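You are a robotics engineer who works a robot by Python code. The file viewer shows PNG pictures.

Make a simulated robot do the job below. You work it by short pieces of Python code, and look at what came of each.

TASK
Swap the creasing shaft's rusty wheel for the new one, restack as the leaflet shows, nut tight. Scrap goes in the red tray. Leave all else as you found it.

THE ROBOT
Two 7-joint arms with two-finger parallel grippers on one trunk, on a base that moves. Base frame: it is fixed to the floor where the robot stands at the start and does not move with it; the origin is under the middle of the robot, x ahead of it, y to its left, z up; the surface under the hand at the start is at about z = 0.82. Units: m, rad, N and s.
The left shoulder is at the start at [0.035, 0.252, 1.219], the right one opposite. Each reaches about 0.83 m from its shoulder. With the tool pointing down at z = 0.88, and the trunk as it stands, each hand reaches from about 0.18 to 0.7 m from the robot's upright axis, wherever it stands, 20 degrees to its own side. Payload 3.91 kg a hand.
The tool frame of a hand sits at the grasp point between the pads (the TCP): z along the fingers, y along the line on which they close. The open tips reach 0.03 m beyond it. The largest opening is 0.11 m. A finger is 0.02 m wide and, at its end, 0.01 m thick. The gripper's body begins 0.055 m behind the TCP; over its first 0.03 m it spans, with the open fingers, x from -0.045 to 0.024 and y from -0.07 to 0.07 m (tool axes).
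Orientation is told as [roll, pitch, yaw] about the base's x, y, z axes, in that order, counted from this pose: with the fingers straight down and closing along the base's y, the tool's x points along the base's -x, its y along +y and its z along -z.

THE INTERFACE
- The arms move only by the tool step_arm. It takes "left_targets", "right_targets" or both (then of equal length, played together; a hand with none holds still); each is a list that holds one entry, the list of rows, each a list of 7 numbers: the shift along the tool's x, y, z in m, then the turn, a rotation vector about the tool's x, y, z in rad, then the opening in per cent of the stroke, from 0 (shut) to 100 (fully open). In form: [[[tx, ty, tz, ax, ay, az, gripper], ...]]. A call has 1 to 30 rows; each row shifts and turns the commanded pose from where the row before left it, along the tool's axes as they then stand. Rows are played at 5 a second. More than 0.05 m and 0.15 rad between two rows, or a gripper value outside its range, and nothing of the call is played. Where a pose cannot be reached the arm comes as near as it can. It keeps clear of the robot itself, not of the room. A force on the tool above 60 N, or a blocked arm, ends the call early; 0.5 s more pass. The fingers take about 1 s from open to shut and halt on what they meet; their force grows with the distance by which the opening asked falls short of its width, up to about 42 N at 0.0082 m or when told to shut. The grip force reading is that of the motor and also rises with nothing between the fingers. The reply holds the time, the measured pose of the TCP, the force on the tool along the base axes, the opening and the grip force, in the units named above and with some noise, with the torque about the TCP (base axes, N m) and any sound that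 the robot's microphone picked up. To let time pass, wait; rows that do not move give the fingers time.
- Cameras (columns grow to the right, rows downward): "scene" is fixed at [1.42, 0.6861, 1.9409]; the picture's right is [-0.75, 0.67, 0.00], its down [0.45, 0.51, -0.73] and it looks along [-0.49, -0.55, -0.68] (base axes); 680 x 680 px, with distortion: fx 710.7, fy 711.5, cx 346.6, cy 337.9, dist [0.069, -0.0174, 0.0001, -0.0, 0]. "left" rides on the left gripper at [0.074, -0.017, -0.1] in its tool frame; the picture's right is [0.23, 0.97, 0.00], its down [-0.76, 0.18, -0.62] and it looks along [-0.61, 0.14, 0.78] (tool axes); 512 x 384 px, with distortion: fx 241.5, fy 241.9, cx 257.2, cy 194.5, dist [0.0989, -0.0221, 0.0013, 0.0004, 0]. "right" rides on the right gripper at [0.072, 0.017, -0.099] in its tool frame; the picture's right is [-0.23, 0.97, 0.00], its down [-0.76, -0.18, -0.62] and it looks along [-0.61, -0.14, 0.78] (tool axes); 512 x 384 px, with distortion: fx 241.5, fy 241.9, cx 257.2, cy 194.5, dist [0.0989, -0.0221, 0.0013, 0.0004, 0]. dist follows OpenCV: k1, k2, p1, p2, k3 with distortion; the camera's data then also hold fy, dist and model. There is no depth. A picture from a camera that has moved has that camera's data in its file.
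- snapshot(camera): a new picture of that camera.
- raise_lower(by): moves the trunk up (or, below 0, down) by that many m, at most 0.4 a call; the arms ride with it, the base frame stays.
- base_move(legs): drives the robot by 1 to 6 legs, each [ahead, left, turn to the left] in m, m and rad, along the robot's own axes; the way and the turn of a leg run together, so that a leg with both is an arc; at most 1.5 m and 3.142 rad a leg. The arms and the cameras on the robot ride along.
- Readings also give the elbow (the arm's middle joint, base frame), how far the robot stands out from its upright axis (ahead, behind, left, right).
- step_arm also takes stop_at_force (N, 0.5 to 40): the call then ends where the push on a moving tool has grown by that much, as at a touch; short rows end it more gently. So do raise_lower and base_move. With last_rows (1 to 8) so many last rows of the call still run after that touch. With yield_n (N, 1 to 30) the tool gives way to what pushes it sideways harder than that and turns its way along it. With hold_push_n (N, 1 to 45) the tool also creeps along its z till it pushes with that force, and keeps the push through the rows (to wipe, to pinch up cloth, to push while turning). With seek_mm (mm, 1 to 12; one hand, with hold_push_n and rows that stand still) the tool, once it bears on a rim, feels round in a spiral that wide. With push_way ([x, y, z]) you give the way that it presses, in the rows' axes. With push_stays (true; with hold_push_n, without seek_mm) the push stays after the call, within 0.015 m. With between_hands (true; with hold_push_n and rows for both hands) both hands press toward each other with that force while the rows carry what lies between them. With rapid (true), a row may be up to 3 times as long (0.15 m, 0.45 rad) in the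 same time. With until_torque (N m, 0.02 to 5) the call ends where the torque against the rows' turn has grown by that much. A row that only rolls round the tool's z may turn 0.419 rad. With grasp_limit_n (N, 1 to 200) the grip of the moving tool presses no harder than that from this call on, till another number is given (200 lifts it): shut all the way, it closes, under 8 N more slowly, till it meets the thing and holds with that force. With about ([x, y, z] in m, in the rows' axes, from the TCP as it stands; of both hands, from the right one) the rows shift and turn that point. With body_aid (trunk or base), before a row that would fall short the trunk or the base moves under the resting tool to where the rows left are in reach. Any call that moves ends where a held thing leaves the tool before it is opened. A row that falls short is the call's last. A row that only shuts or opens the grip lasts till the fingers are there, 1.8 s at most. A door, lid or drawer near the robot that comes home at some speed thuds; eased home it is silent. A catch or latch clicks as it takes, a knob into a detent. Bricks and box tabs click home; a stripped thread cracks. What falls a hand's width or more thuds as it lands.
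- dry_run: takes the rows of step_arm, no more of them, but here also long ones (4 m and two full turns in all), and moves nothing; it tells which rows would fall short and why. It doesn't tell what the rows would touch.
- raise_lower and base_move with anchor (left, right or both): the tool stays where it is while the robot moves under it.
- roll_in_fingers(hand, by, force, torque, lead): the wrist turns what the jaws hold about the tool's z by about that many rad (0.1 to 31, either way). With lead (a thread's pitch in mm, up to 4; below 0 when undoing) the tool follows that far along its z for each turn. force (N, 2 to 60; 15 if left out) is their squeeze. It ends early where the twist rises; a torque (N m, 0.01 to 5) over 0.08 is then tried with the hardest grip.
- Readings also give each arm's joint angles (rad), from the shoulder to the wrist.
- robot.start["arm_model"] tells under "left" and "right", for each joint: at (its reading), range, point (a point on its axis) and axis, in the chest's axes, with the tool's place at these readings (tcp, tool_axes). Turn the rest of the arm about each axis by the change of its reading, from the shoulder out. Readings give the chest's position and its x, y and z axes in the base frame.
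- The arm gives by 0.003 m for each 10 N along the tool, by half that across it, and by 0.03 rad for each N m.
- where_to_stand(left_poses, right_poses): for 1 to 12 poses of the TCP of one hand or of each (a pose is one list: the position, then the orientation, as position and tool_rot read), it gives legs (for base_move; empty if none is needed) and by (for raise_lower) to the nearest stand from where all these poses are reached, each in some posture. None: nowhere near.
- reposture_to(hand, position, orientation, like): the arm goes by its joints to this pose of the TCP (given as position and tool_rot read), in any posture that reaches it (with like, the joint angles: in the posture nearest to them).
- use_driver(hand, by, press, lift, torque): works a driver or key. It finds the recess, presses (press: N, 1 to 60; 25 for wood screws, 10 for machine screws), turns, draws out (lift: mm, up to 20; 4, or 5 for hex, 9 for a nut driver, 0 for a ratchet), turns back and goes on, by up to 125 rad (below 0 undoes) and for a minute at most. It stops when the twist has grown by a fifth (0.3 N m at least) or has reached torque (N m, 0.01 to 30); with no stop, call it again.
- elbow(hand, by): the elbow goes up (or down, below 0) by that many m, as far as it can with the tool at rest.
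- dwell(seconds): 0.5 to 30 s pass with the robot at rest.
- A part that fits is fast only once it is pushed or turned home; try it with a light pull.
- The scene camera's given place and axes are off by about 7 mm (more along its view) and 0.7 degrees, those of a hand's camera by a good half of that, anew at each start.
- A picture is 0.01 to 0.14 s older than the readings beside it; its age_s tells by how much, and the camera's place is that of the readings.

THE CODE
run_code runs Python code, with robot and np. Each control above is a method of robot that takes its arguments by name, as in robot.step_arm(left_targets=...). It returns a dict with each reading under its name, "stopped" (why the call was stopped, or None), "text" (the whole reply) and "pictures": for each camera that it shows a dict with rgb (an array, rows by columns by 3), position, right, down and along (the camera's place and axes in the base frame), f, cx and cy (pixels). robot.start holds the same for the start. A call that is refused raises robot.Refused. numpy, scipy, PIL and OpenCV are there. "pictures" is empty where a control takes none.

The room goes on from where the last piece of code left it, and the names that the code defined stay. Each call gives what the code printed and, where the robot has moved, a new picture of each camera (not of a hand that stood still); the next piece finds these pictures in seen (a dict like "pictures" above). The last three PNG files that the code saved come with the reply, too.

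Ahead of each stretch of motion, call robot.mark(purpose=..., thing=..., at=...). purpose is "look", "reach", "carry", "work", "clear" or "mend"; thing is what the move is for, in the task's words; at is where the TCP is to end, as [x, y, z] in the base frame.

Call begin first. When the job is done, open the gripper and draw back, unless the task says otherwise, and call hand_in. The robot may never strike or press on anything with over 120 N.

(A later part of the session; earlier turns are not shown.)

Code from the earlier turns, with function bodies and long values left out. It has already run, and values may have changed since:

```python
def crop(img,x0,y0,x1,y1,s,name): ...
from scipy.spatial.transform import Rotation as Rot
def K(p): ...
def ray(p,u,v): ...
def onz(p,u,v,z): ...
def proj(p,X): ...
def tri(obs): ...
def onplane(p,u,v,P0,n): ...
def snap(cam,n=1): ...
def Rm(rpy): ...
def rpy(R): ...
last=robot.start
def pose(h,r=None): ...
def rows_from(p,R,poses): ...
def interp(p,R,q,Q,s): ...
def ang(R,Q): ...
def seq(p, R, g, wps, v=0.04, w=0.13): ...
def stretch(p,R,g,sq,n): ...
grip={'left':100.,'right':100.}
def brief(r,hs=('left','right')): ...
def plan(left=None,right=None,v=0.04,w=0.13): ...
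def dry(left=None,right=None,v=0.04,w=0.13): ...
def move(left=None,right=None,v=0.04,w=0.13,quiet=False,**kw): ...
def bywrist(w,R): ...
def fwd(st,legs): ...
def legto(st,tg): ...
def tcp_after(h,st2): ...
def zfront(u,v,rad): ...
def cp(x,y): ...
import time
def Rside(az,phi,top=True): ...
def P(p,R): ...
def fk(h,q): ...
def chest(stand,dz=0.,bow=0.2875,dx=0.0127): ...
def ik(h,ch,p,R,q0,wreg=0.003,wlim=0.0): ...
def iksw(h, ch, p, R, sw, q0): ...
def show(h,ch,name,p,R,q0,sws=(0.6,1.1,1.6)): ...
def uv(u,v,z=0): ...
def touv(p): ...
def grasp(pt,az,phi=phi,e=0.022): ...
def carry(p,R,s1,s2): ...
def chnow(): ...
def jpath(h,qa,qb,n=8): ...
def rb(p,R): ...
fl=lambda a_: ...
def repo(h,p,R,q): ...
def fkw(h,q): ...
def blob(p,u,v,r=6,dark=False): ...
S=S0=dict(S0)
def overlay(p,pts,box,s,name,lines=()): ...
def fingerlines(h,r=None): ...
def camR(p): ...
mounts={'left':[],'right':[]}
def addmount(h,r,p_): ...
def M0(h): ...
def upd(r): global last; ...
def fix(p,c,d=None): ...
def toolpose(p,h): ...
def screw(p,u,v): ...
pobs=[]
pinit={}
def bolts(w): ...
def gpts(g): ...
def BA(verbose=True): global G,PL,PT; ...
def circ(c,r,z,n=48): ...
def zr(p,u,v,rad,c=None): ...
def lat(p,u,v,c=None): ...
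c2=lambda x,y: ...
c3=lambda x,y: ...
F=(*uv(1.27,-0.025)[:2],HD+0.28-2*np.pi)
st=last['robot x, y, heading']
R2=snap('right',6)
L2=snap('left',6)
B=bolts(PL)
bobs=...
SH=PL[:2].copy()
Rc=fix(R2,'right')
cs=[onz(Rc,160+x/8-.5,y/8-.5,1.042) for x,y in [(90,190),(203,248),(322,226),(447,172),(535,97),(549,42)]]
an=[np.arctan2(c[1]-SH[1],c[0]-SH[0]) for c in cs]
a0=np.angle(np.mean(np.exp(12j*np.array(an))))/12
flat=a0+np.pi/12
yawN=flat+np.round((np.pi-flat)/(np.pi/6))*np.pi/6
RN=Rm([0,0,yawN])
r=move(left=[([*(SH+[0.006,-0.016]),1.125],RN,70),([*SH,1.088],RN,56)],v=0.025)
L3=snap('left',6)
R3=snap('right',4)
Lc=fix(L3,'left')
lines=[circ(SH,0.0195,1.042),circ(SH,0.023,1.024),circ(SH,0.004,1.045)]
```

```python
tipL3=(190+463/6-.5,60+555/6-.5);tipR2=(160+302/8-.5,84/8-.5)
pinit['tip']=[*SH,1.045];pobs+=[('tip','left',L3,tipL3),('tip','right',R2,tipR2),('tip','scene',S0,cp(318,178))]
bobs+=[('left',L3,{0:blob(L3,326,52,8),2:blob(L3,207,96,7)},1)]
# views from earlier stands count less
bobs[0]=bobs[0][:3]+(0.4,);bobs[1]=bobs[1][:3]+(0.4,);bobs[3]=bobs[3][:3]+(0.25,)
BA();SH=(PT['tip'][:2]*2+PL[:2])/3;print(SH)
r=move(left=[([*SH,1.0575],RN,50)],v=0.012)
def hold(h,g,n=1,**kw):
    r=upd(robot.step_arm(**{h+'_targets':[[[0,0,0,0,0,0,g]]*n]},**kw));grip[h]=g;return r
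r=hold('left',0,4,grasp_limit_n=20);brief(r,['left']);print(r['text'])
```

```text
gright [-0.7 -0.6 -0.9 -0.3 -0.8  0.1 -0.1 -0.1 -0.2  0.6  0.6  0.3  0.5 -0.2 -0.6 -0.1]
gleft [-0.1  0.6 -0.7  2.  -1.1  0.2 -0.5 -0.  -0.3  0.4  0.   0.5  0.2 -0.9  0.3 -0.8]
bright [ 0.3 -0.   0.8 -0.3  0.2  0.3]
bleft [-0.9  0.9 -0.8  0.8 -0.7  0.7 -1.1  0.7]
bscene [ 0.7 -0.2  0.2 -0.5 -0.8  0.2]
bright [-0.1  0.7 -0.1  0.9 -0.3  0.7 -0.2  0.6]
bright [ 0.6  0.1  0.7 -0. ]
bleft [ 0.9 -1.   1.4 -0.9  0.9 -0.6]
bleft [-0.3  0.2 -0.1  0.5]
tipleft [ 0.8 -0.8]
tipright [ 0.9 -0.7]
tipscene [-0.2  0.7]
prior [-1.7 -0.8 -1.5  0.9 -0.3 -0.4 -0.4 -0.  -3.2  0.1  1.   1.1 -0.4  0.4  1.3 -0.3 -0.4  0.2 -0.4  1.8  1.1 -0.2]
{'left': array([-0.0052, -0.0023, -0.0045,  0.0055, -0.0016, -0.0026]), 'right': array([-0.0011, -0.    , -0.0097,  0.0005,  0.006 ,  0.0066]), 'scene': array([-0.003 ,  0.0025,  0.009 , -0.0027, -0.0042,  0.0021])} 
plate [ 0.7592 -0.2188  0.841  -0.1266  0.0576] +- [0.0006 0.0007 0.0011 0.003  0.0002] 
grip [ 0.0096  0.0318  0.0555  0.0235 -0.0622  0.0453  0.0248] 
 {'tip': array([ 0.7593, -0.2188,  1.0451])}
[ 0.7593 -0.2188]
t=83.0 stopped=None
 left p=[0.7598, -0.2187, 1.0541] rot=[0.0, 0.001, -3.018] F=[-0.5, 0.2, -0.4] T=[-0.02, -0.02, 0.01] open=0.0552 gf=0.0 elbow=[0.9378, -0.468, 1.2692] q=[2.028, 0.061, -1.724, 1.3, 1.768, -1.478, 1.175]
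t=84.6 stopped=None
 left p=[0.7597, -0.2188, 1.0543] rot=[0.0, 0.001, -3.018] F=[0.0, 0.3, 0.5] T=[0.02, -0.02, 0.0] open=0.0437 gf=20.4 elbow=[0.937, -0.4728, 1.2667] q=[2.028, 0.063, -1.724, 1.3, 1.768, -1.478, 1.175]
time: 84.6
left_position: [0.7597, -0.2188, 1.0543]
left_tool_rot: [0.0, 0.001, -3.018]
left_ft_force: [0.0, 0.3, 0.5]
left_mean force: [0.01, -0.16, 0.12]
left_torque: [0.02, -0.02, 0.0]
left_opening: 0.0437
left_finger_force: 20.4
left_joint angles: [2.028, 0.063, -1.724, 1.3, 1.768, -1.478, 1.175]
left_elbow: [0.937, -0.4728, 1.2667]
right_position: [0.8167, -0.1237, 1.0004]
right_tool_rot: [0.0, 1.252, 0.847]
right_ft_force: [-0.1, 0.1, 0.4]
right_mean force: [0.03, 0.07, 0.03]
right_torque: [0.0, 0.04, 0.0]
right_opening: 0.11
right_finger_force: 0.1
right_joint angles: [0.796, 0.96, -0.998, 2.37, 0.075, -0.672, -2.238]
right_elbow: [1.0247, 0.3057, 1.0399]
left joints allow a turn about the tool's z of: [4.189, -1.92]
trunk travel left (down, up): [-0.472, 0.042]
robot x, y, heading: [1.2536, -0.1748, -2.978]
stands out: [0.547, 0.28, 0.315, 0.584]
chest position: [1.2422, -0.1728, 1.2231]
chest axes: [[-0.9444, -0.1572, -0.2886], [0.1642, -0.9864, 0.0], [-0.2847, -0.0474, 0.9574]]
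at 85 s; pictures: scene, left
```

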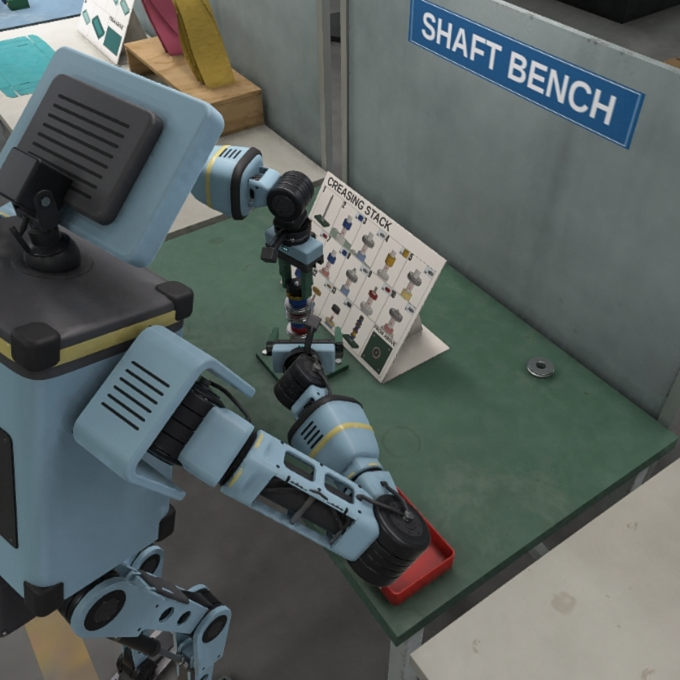

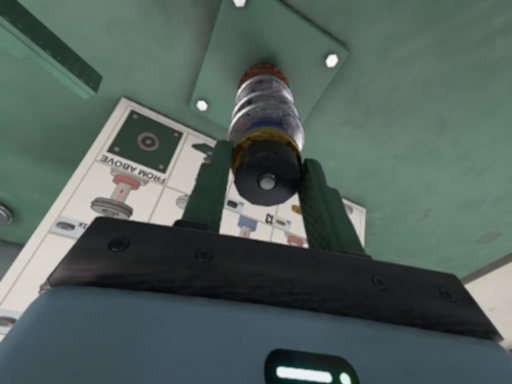

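```python
R4=snap('right',4);L4=snap('left',2)
tp,tR=toolpose(L4,'left');print(tp,rpy(tR))
Rc=fix(R4,'right')
overlay(Rc,[],(150,0,290,110),8,'a.png',fingerlines('left')+[circ(SH,0.023,1.024)])
```

```text
[ 0.7596 -0.2193  1.0567] [ 0.0004 -0.0009 -3.0154]
at 85 s; pictures: a.png
```

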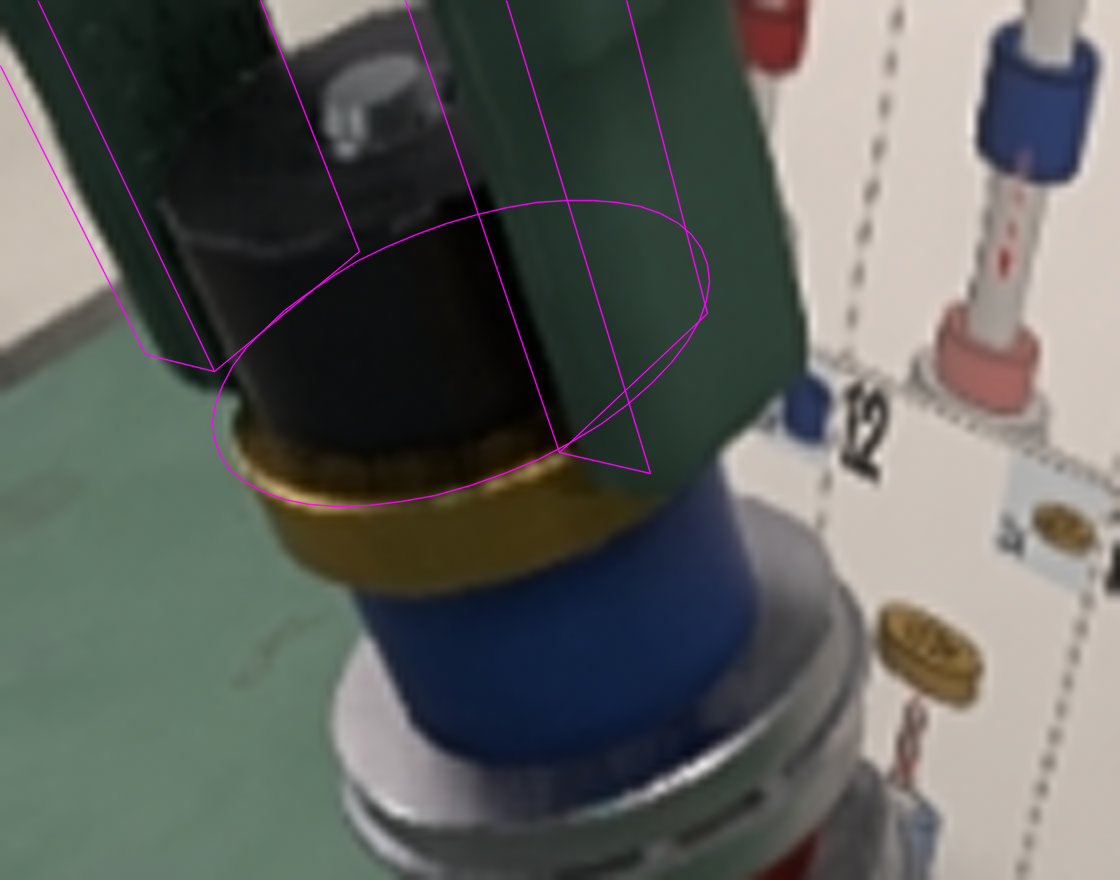

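```python
for h in mounts:
    t,M=M0(h)
    for m in mounts[h]: print(h,(m[0]*1000).round(1),(Rot.from_matrix(M.T@m[1]).as_rotvec()*1000).round(1))
print(seen['left']['position'],L4['position'],r['pictures'].keys(),[r['pictures'][k]['position'] for k in r['pictures']])
print(fkw('left',last['left_joint angles'])[0],R4['position'],R2['position'],R3['position'])
```

```text
left [  73.8  -16.5 -101.3] [-0.3  1.3  0.3]
left [ 73.2 -16.4 -99.7] [ 0.3 -1.3 -0.3]
right [ 70.3  16.6 -99.8] [-1.1 -0.1  1.2]
right [ 72.9  17.3 -95.5] [ 1.1  0.1 -1.2]
[ 0.8307 -0.1934  1.1569] [ 0.8307 -0.1934  1.1569] dict_keys([]) []
[ 0.7595 -0.2187  1.0552] [ 0.8524 -0.0559  1.0965] [ 0.8537 -0.0579  1.0986] [ 0.8523 -0.0557  1.0967]
at 85 s; pictures: none, as the robot has not moved
```

```python
cmd={'left':(np.array([0.7596,-0.2189,1.055]),Rm([0,0,-3.017])),'right':(np.array([0.8168,-0.1229,0.9995]),Rm([0.001,1.253,0.847]))}
def plan(left=None,right=None,v=0.04,w=0.13):
    sq={};st={}
    for h,wps in (('left',left),('right',right)):
        if wps: st[h]=cmd[h]+(grip[h],); sq[h]=seq(*st[h],wps,v,w)
    n=max(len(s) for s in sq.values());rows={}
    for h in sq:
        if len(sq[h])<n: sq[h]=stretch(*st[h],sq[h],n)
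        rows[h]=rows_from(st[h][0],st[h][1],sq[h])
    plan.sq=sq
    return rows,n
log=[]
def move(left=None,right=None,v=0.04,w=0.13,quiet=False,**kw):
    rows,n=plan(left,right,v,w);sq=plan.sq
    k=int(np.ceil(n/30));m=int(np.ceil(n/k))
    for i in range(0,n,m):
        r=upd(robot.step_arm(**{h+'_targets':[rows[h][i:i+m]] for h in rows},**kw))
        for h in rows:
            e=sq[h][i:i+m][-1];grip[h]=e[2];cmd[h]=(e[0],e[1])
            if r['stopped']: cmd[h]=pose(h)
            log.append((h,cmd[h],pose(h),r[h+'_ft_force']))
        if r['stopped']: break
    if not quiet or r['stopped']:
        brief(r,list(rows))
        for h in rows:
            print('  meas-cmd mm',((pose(h)[0]-cmd[h][0])*1000).round(1),'mrad',(Rot.from_matrix(pose(h)[1]@cmd[h][1].T).as_rotvec()*1000).round(0),'meanF',r.get(h+'_mean force'))
        for ln in r['text'].split('\n'):
            if ln.split(':')[0] not in KNOWN: print('  !!',ln)
    return r
KNOWN={ln.split(':')[0] for ln in r['text'].split('\n')}|{"right joints allow a turn about the tool's z of"}
robot.mark(purpose="mend",thing="the nut (tips were on the washer's edge)",at=[0.7596,-0.2189,1.0595])
p,R=cmd['left'];grip['left']=48
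r=move(left=[(p,R,48),(p,R,48),(p+[0,0,0.0045],R,48),(p+[0,0,0.0045],R,48),(p+[0,0,0.0045],R,0),(p+[0,0,0.0045],R,0),(p+[0,0,0.0045],R,0)],grasp_limit_n=200)
R4=snap('right',3);crop(R4['rgb'],150,0,290,110,7,'a.png')
```

```text
t=86.7 stopped=None
 left p=[0.7592, -0.2195, 1.0596] rot=[0.0, 0.003, -3.018] F=[2.7, -3.0, -0.5] T=[0.02, 0.02, 0.0] open=0.0384 gf=41.8 elbow=[0.9364, -0.4694, 1.2681] q=[2.033, 0.061, -1.717, 1.297, 1.772, -1.489, 1.173]
  meas-cmd mm [-0.4 -0.6  0.1] mrad [ 0. -3. -1.] meanF [1.15, -0.87, 0.28]
at 87 s; pictures: scene, left, a.png
```

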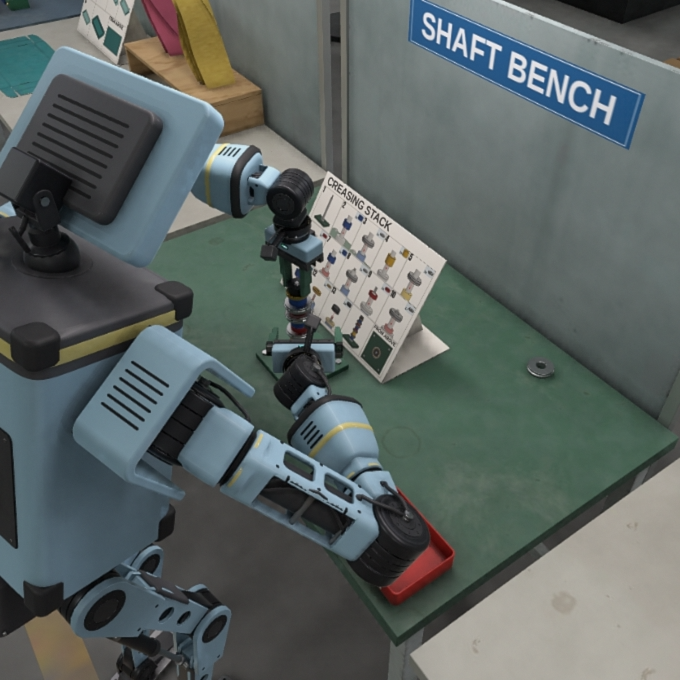

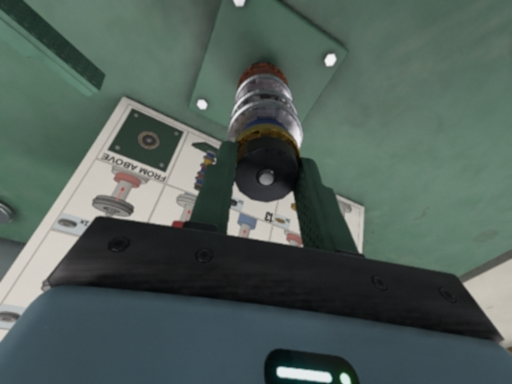

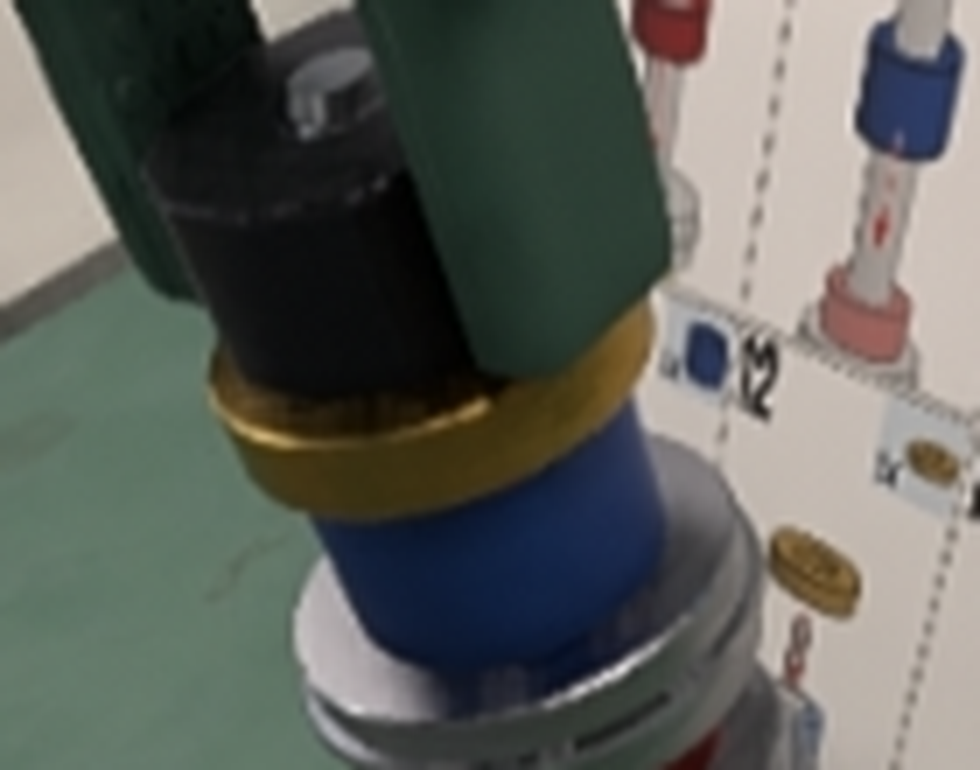

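```python
NUT=cmd['left']
robot.mark(purpose="work",thing="the nut (undo)",at=fl(NUT[0]))
r=upd(robot.roll_in_fingers(hand='left',by=-12.6,force=20,torque=1.5,lead=-1.5));print(r['text'])
R5=snap('right',3);L5=snap('left',3);crop(R5['rgb'],150,0,290,110,7,'a.png');crop(L5['rgb'],190,90,350,230,6,'b.png')
```

```text
time: 144.6
left_position: [0.7585, -0.2198, 1.0618]
left_tool_rot: [0.007, 0.01, -2.99]
left_ft_force: [0.5, 0.0, 0.4]
left_mean force: [0.09, -0.02, -0.41]
left_torque: [-0.02, 0.04, -0.01]
left_opening: 0.0583
left_finger_force: 0.2
left_joint angles: [1.6, -0.026, -1.061, 1.278, 1.148, -1.974, 1.138]
left_elbow: [0.9396, -0.4447, 1.1432]
right_position: [0.8167, -0.1237, 1.0004]
right_tool_rot: [0.002, 1.253, 0.846]
right_ft_force: [0.8, -0.3, 0.6]
right_mean force: [-0.09, 0.16, -0.11]
right_torque: [0.0, 0.02, 0.01]
right_opening: 0.11
right_finger_force: 0.0
right_joint angles: [0.792, 0.958, -0.998, 2.367, 0.073, -0.67, -2.238]
right_elbow: [1.0247, 0.3057, 1.0399]
trunk travel left (down, up): [-0.473, 0.041]
robot x, y, heading: [1.2536, -0.1748, -2.978]
stands out: [0.552, 0.28, 0.316, 0.584]
chest position: [1.2425, -0.1727, 1.2236]
chest axes: [[-0.9449, -0.1573, -0.2871], [0.1642, -0.9864, 0.0], [-0.2832, -0.0471, 0.9579]]
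fingers rolled: -12.601
strokes: 6
at 145 s; pictures: scene, left, a.png, b.png
```

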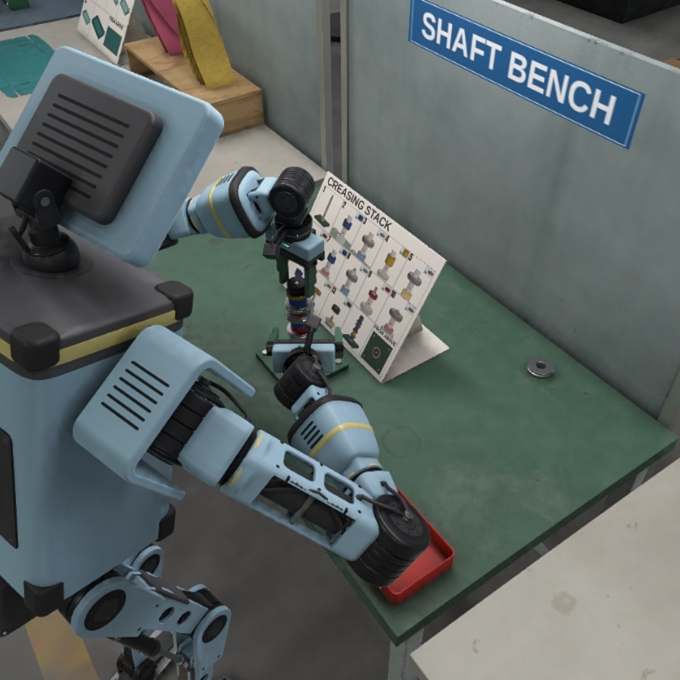

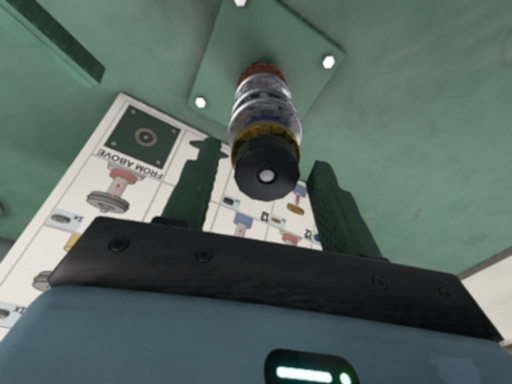

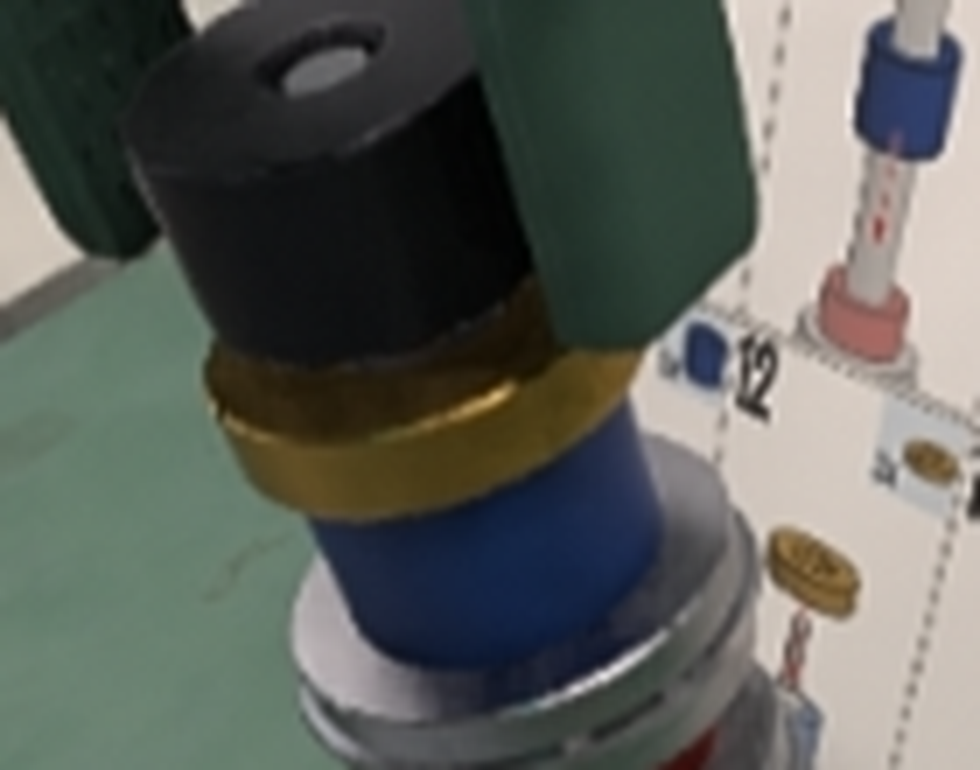

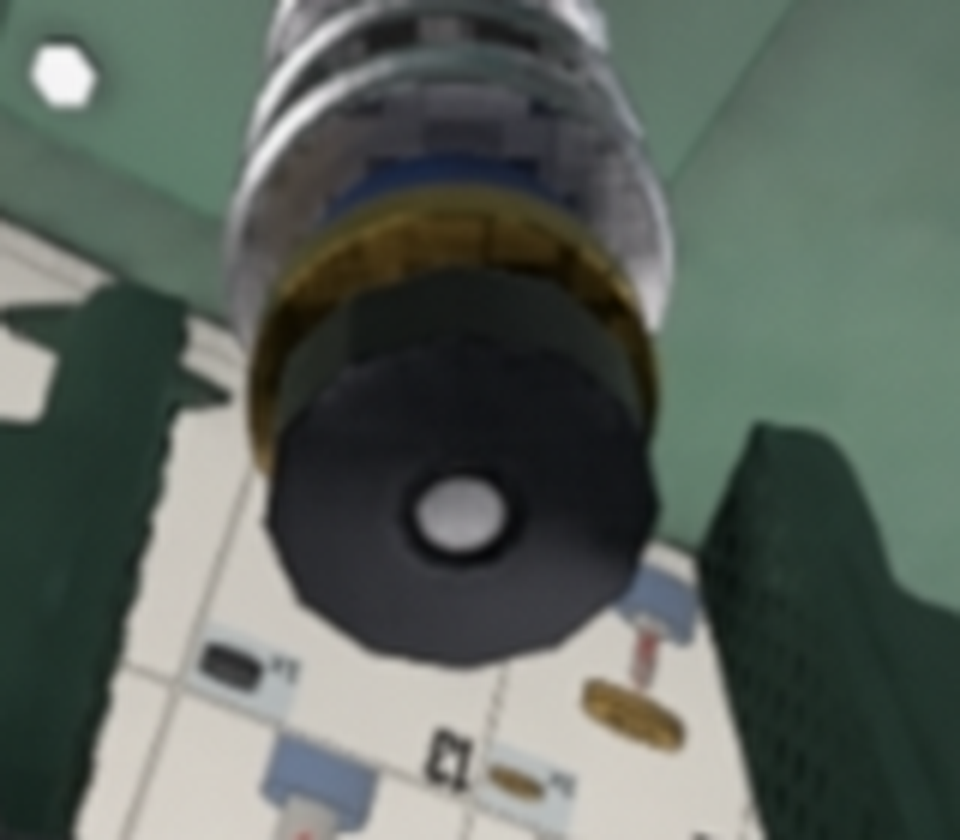

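```python
t0=time.time()
r=upd(robot.roll_in_fingers(hand='left',by=-31,force=15,torque=1.5,lead=-1.5));print(r['text'],time.time()-t0)
R5=snap('right',3);L5=snap('left',3);crop(R5['rgb'],150,0,290,110,7,'a.png');crop(L5['rgb'],190,90,350,230,6,'b.png')
```

```text
time: 228.1
left_position: [0.7597, -0.2192, 1.0665]
left_tool_rot: [-0.007, 0.014, 2.754]
left_ft_force: [-0.4, -0.5, 0.3]
left_mean force: [-0.31, 0.14, -0.12]
left_torque: [-0.02, -0.04, 0.0]
left_opening: 0.0583
left_finger_force: 0.1
left_joint angles: [1.702, 0.016, -1.199, 1.279, 1.314, -1.88, 0.641]
left_elbow: [0.9354, -0.4545, 1.1756]
right_position: [0.8168, -0.1237, 1.0003]
right_tool_rot: [0.002, 1.253, 0.846]
right_ft_force: [-0.1, -0.2, -0.4]
right_mean force: [-0.07, -0.21, 0.09]
right_torque: [-0.02, -0.01, 0.02]
right_opening: 0.11
right_finger_force: 0.0
right_joint angles: [0.798, 0.96, -0.997, 2.372, 0.077, -0.674, -2.239]
right_elbow: [1.0262, 0.306, 1.0411]
trunk travel left (down, up): [-0.472, 0.042]
robot x, y, heading: [1.2536, -0.1748, -2.978]
stands out: [0.552, 0.28, 0.316, 0.584]
chest position: [1.2409, -0.1724, 1.2222]
chest axes: [[-0.9439, -0.1571, -0.2904], [0.1642, -0.9864, 0.0], [-0.2864, -0.0477, 0.9569]]
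fingers rolled: -15.167
strokes: 7 92.22031545639038
at 228 s; pictures: scene, left, a.png, b.png
```

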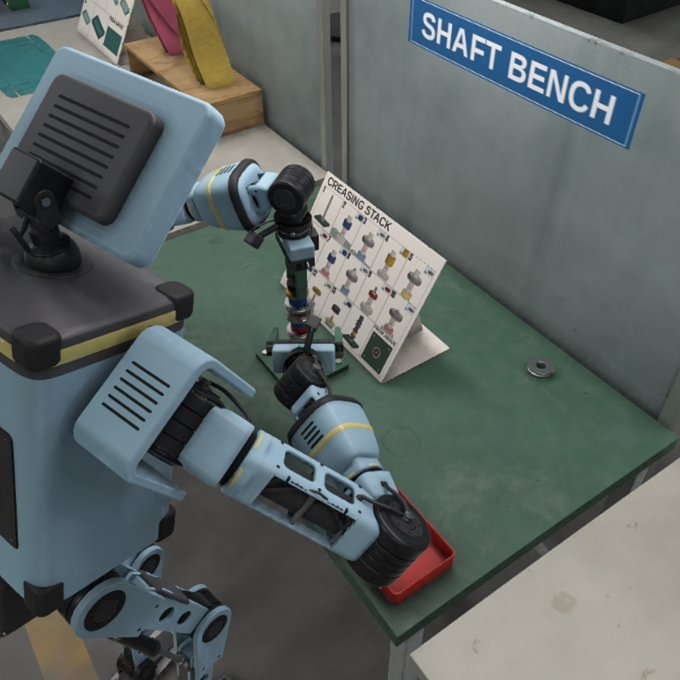

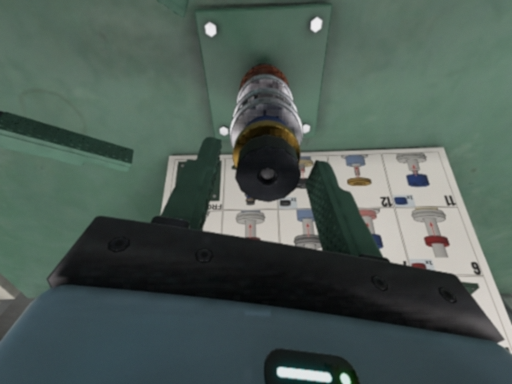

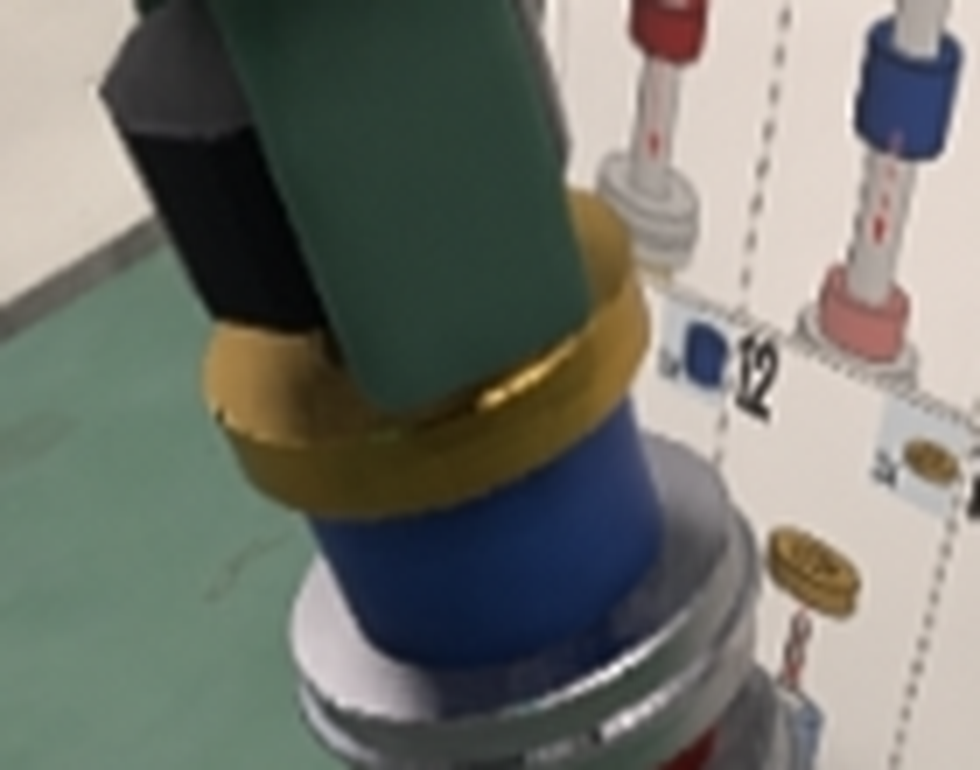

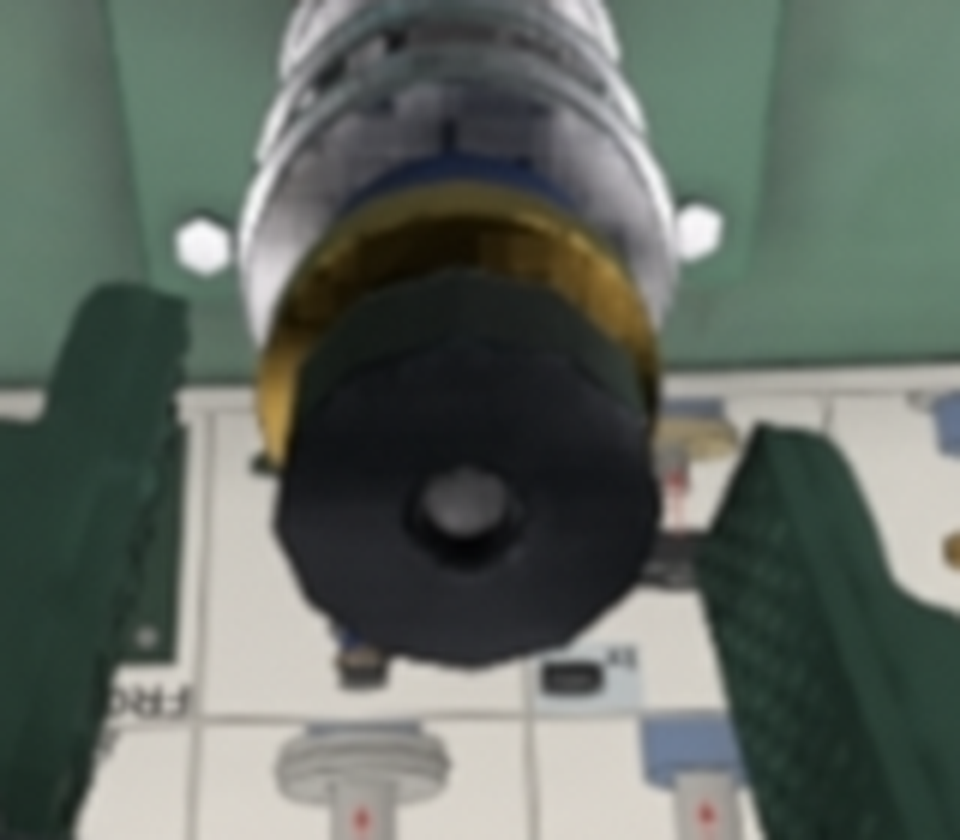

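```python
r=upd(robot.roll_in_fingers(hand='left',by=-31,force=15,lead=-1.5));print(r['text'])
R5=snap('right',3);L5=snap('left',3);crop(R5['rgb'],150,0,290,110,7,'a.png');crop(L5['rgb'],190,90,350,230,6,'b.png')
```

```text
time: 295.2
left_position: [0.7597, -0.2182, 1.0712]
left_tool_rot: [0.016, 0.014, -2.227]
left_ft_force: [-0.6, 0.6, -0.2]
left_mean force: [-0.11, 0.22, -0.19]
left_torque: [-0.03, -0.01, -0.02]
left_opening: 0.0591
left_finger_force: 0.0
left_joint angles: [1.649, -0.014, -1.098, 1.272, 1.22, -1.951, 1.92]
left_elbow: [0.9349, -0.4489, 1.1579]
right_position: [0.8168, -0.1237, 1.0003]
right_tool_rot: [0.002, 1.253, 0.846]
right_ft_force: [-0.2, 0.4, 0.4]
right_mean force: [-0.02, 0.01, 0.35]
right_torque: [0.04, -0.01, 0.01]
right_opening: 0.11
right_finger_force: 0.1
right_joint angles: [0.798, 0.96, -0.997, 2.372, 0.077, -0.674, -2.239]
right_elbow: [1.0262, 0.306, 1.0411]
trunk travel left (down, up): [-0.471, 0.043]
robot x, y, heading: [1.2536, -0.1748, -2.978]
stands out: [0.558, 0.28, 0.316, 0.584]
chest position: [1.2408, -0.1724, 1.2222]
chest axes: [[-0.9439, -0.1571, -0.2905], [0.1642, -0.9864, 0.0], [-0.2865, -0.0477, 0.9569]]
fingers rolled: -10.769
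strokes: 7
at 295 s; pictures: scene, left, a.png, b.png
```

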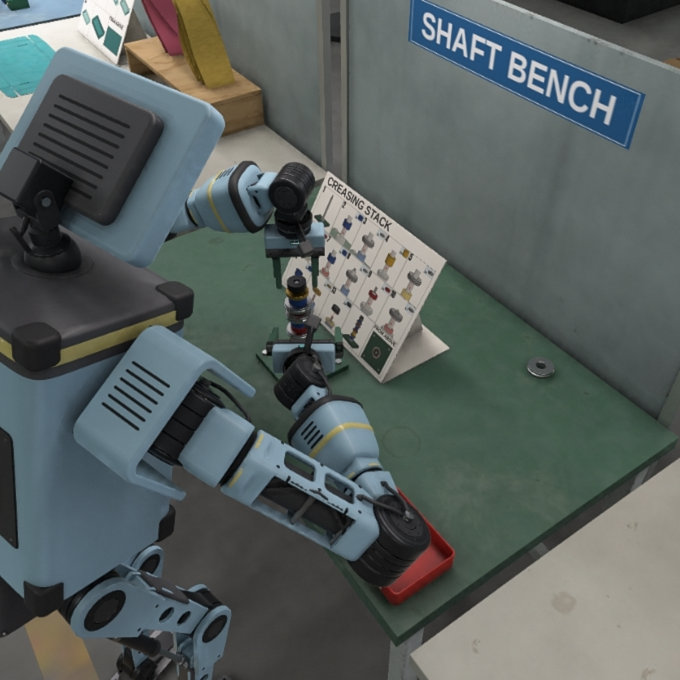

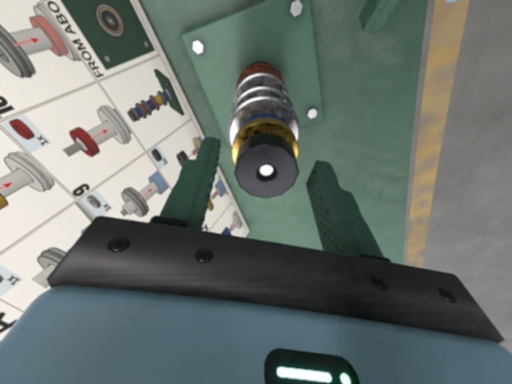

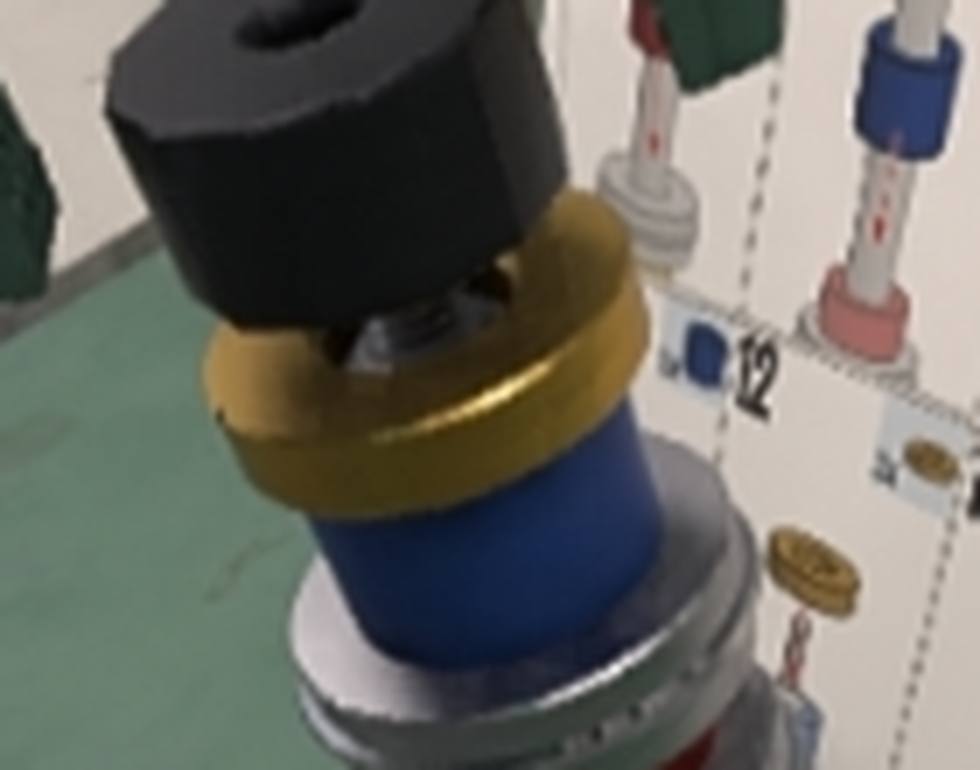

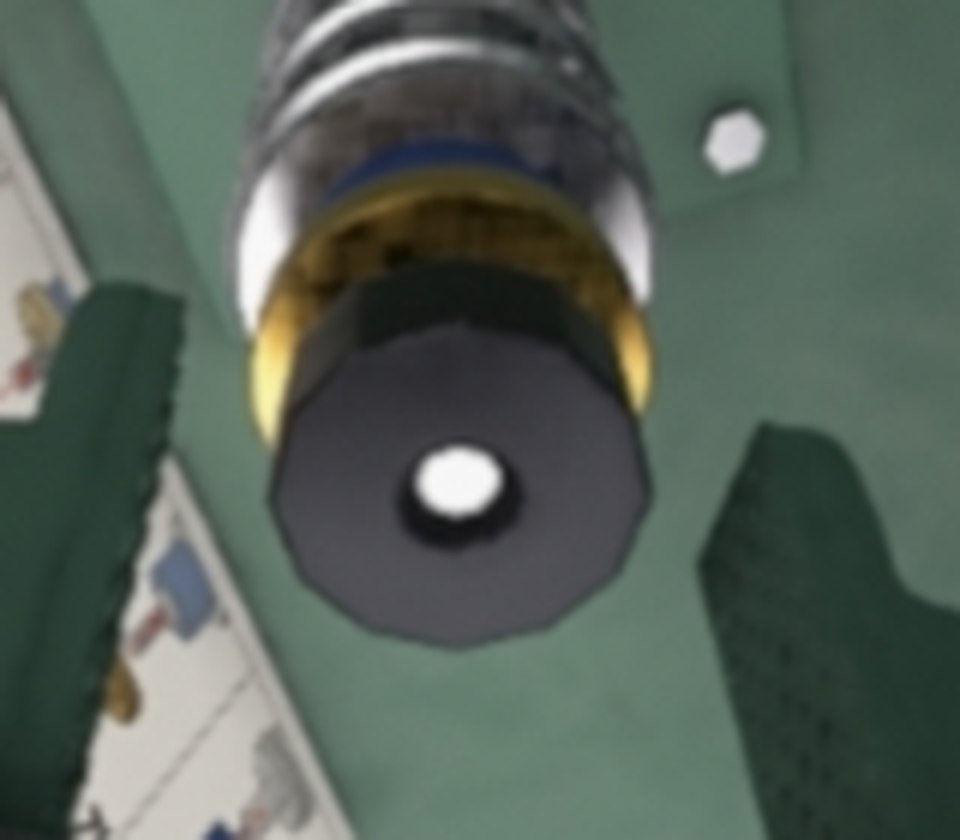

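```python
tp,tR=toolpose(L5,'left');print(tp,rpy(tR))
cmd['left']=((pose('left')[0]+tp-[0,0,0.001])/2,pose('left')[1]);grip['left']=53.
RN2=Rm([0,0,-2.227]);pN=np.array([0.7594,-0.2191,1.066])
robot.mark(purpose="reach",thing="the nut",at=fl(pN))
r=move(left=[(pN,RN2,48),(pN,RN2,48),(pN,RN2,0),(pN,RN2,0),(pN,RN2,0),(pN,RN2,0)],grasp_limit_n=25)
robot.mark(purpose="carry",thing="the nut (off the shaft)",at=fl(pN+[0,0,0.03]))
r=move(left=[(pN+[0,0,0.006],RN2,0,0.002),(pN+[0,0,0.03],RN2,0,0.005)],stop_at_force=8)
R5=snap('right',3);L5=snap('left',3);crop(R5['rgb'],150,0,290,110,7,'a.png');crop(L5['rgb'],190,90,350,230,6,'b.png')
```

```text
[ 0.7583 -0.2187  1.0704] [ 0.0126  0.0153 -2.2261]
t=297.3 stopped=None
 left p=[0.7585, -0.2182, 1.0662] rot=[-0.002, 0.002, -2.23] F=[-0.6, -0.4, 0.3] T=[-0.02, -0.01, -0.03] open=0.0385 gf=24.6 elbow=[0.9382, -0.4511, 1.161] q=[1.658, 0.005, -1.133, 1.3, 1.234, -1.92, 1.937]
  meas-cmd mm [-0.9  0.9  0.2] mrad [ 3.  0. -3.] meanF [-0.01, 0.0, -0.16]
t=298.5 stopped=stopped in row 4 (left hand): the force on the tool changed by as much as was asked; the commanded pose now lies on the row's line, as far along as the tool got
 left p=[0.7586, -0.2181, 1.0662] rot=[-0.002, 0.002, -2.23] F=[-0.2, -0.5, -0.1] T=[-0.01, -0.01, 0.03] open=0.0385 gf=24.2 elbow=[0.9372, -0.4571, 1.1693] q=[1.689, 0.017, -1.18, 1.3, 1.283, -1.887, 1.95]
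  meas-cmd mm [0. 0. 0.] mrad [0. 0. 0.] meanF None
  !! stopped in row 4 (left hand): the force on the tool changed by as much as was asked; the commanded pose now lies on the row's line, as far along as the tool got
at 299 s; pictures: scene, left, a.png, b.png
```

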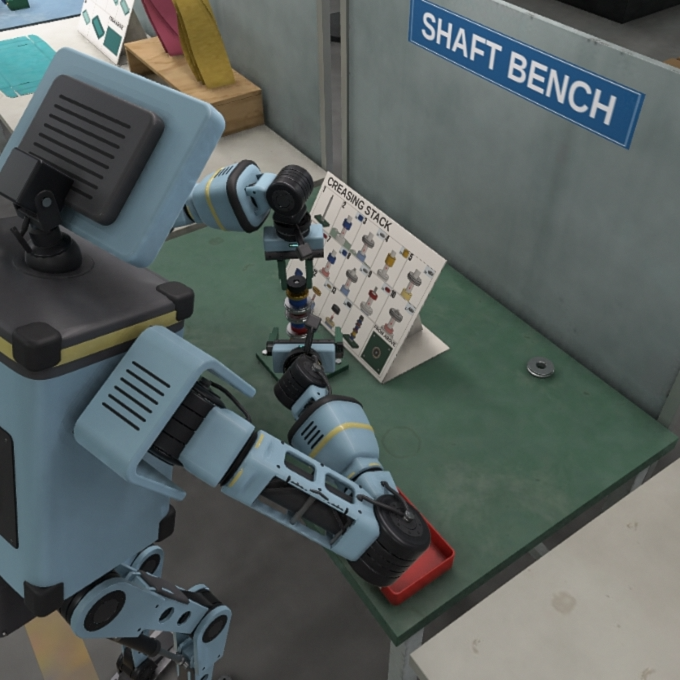

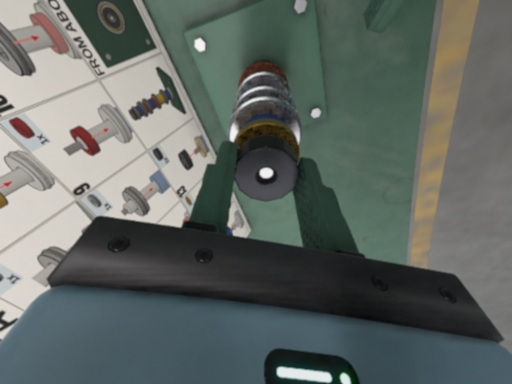

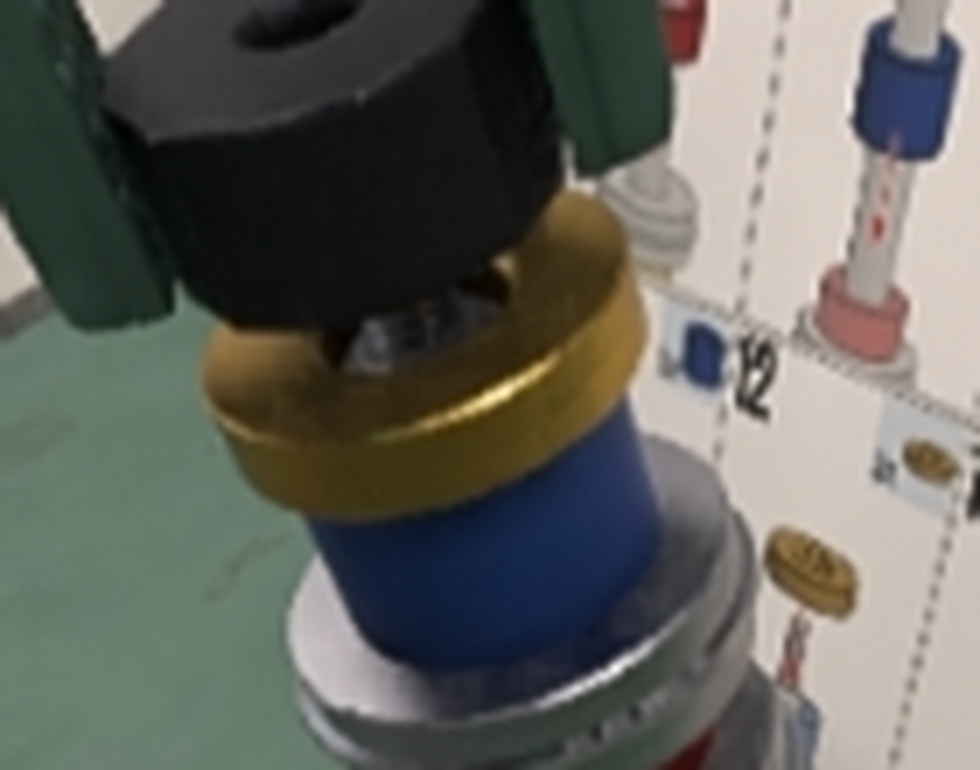

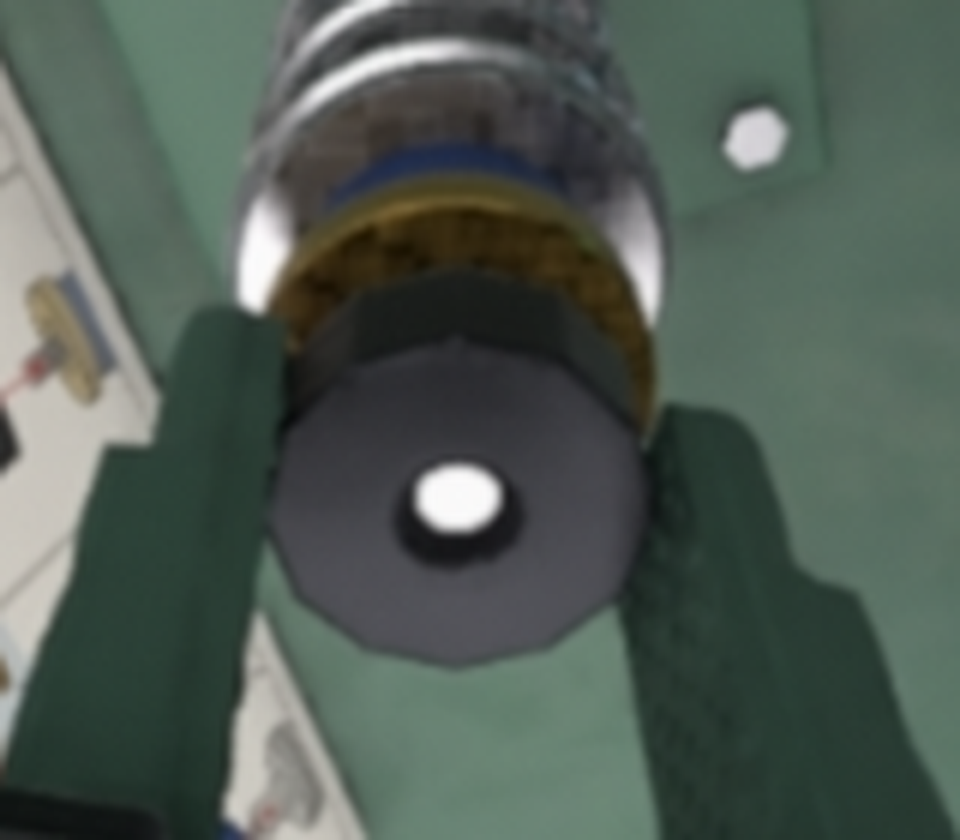

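```python
robot.mark(purpose="work",thing="the nut (undo with a light pull)",at=fl(pN+[0,0,0.0015]))
cmd['left']=(pN.copy(),RN2)
Rz_=lambda R,a_:R@Rot.from_euler('z',a_).as_matrix()
r=move(left=[(pN+[0,0,0.0015],Rz_(RN2,-0.1),0),(pN+[0,0,0.0018],Rz_(RN2,-0.9),0),(pN+[0,0,0.0018],Rz_(RN2,-0.9),0),(pN+[0,0,0.0018],Rz_(RN2,-0.9),0)],grasp_limit_n=30)
R6=snap('right',3);L6=snap('left',3);crop(R6['rgb'],150,0,290,110,7,'a.png');crop(L6['rgb'],190,90,350,230,6,'b.png')
```

```text
t=300.6 stopped=None
 left p=[0.7594, -0.2187, 1.0669] rot=[-0.001, 0.003, -1.324] F=[0.4, 1.0, -0.4] T=[0.03, 0.0, 0.0] open=0.0385 gf=24.6 elbow=[0.9335, -0.4647, 1.1969] q=[1.778, 0.045, -1.302, 1.3, 1.407, -1.798, 2.878]
  meas-cmd mm [ 0.   0.4 -0.9] mrad [3. 2. 3.] meanF [0.09, -0.16, -1.3]
at 301 s; pictures: scene, left, a.png, b.png
```

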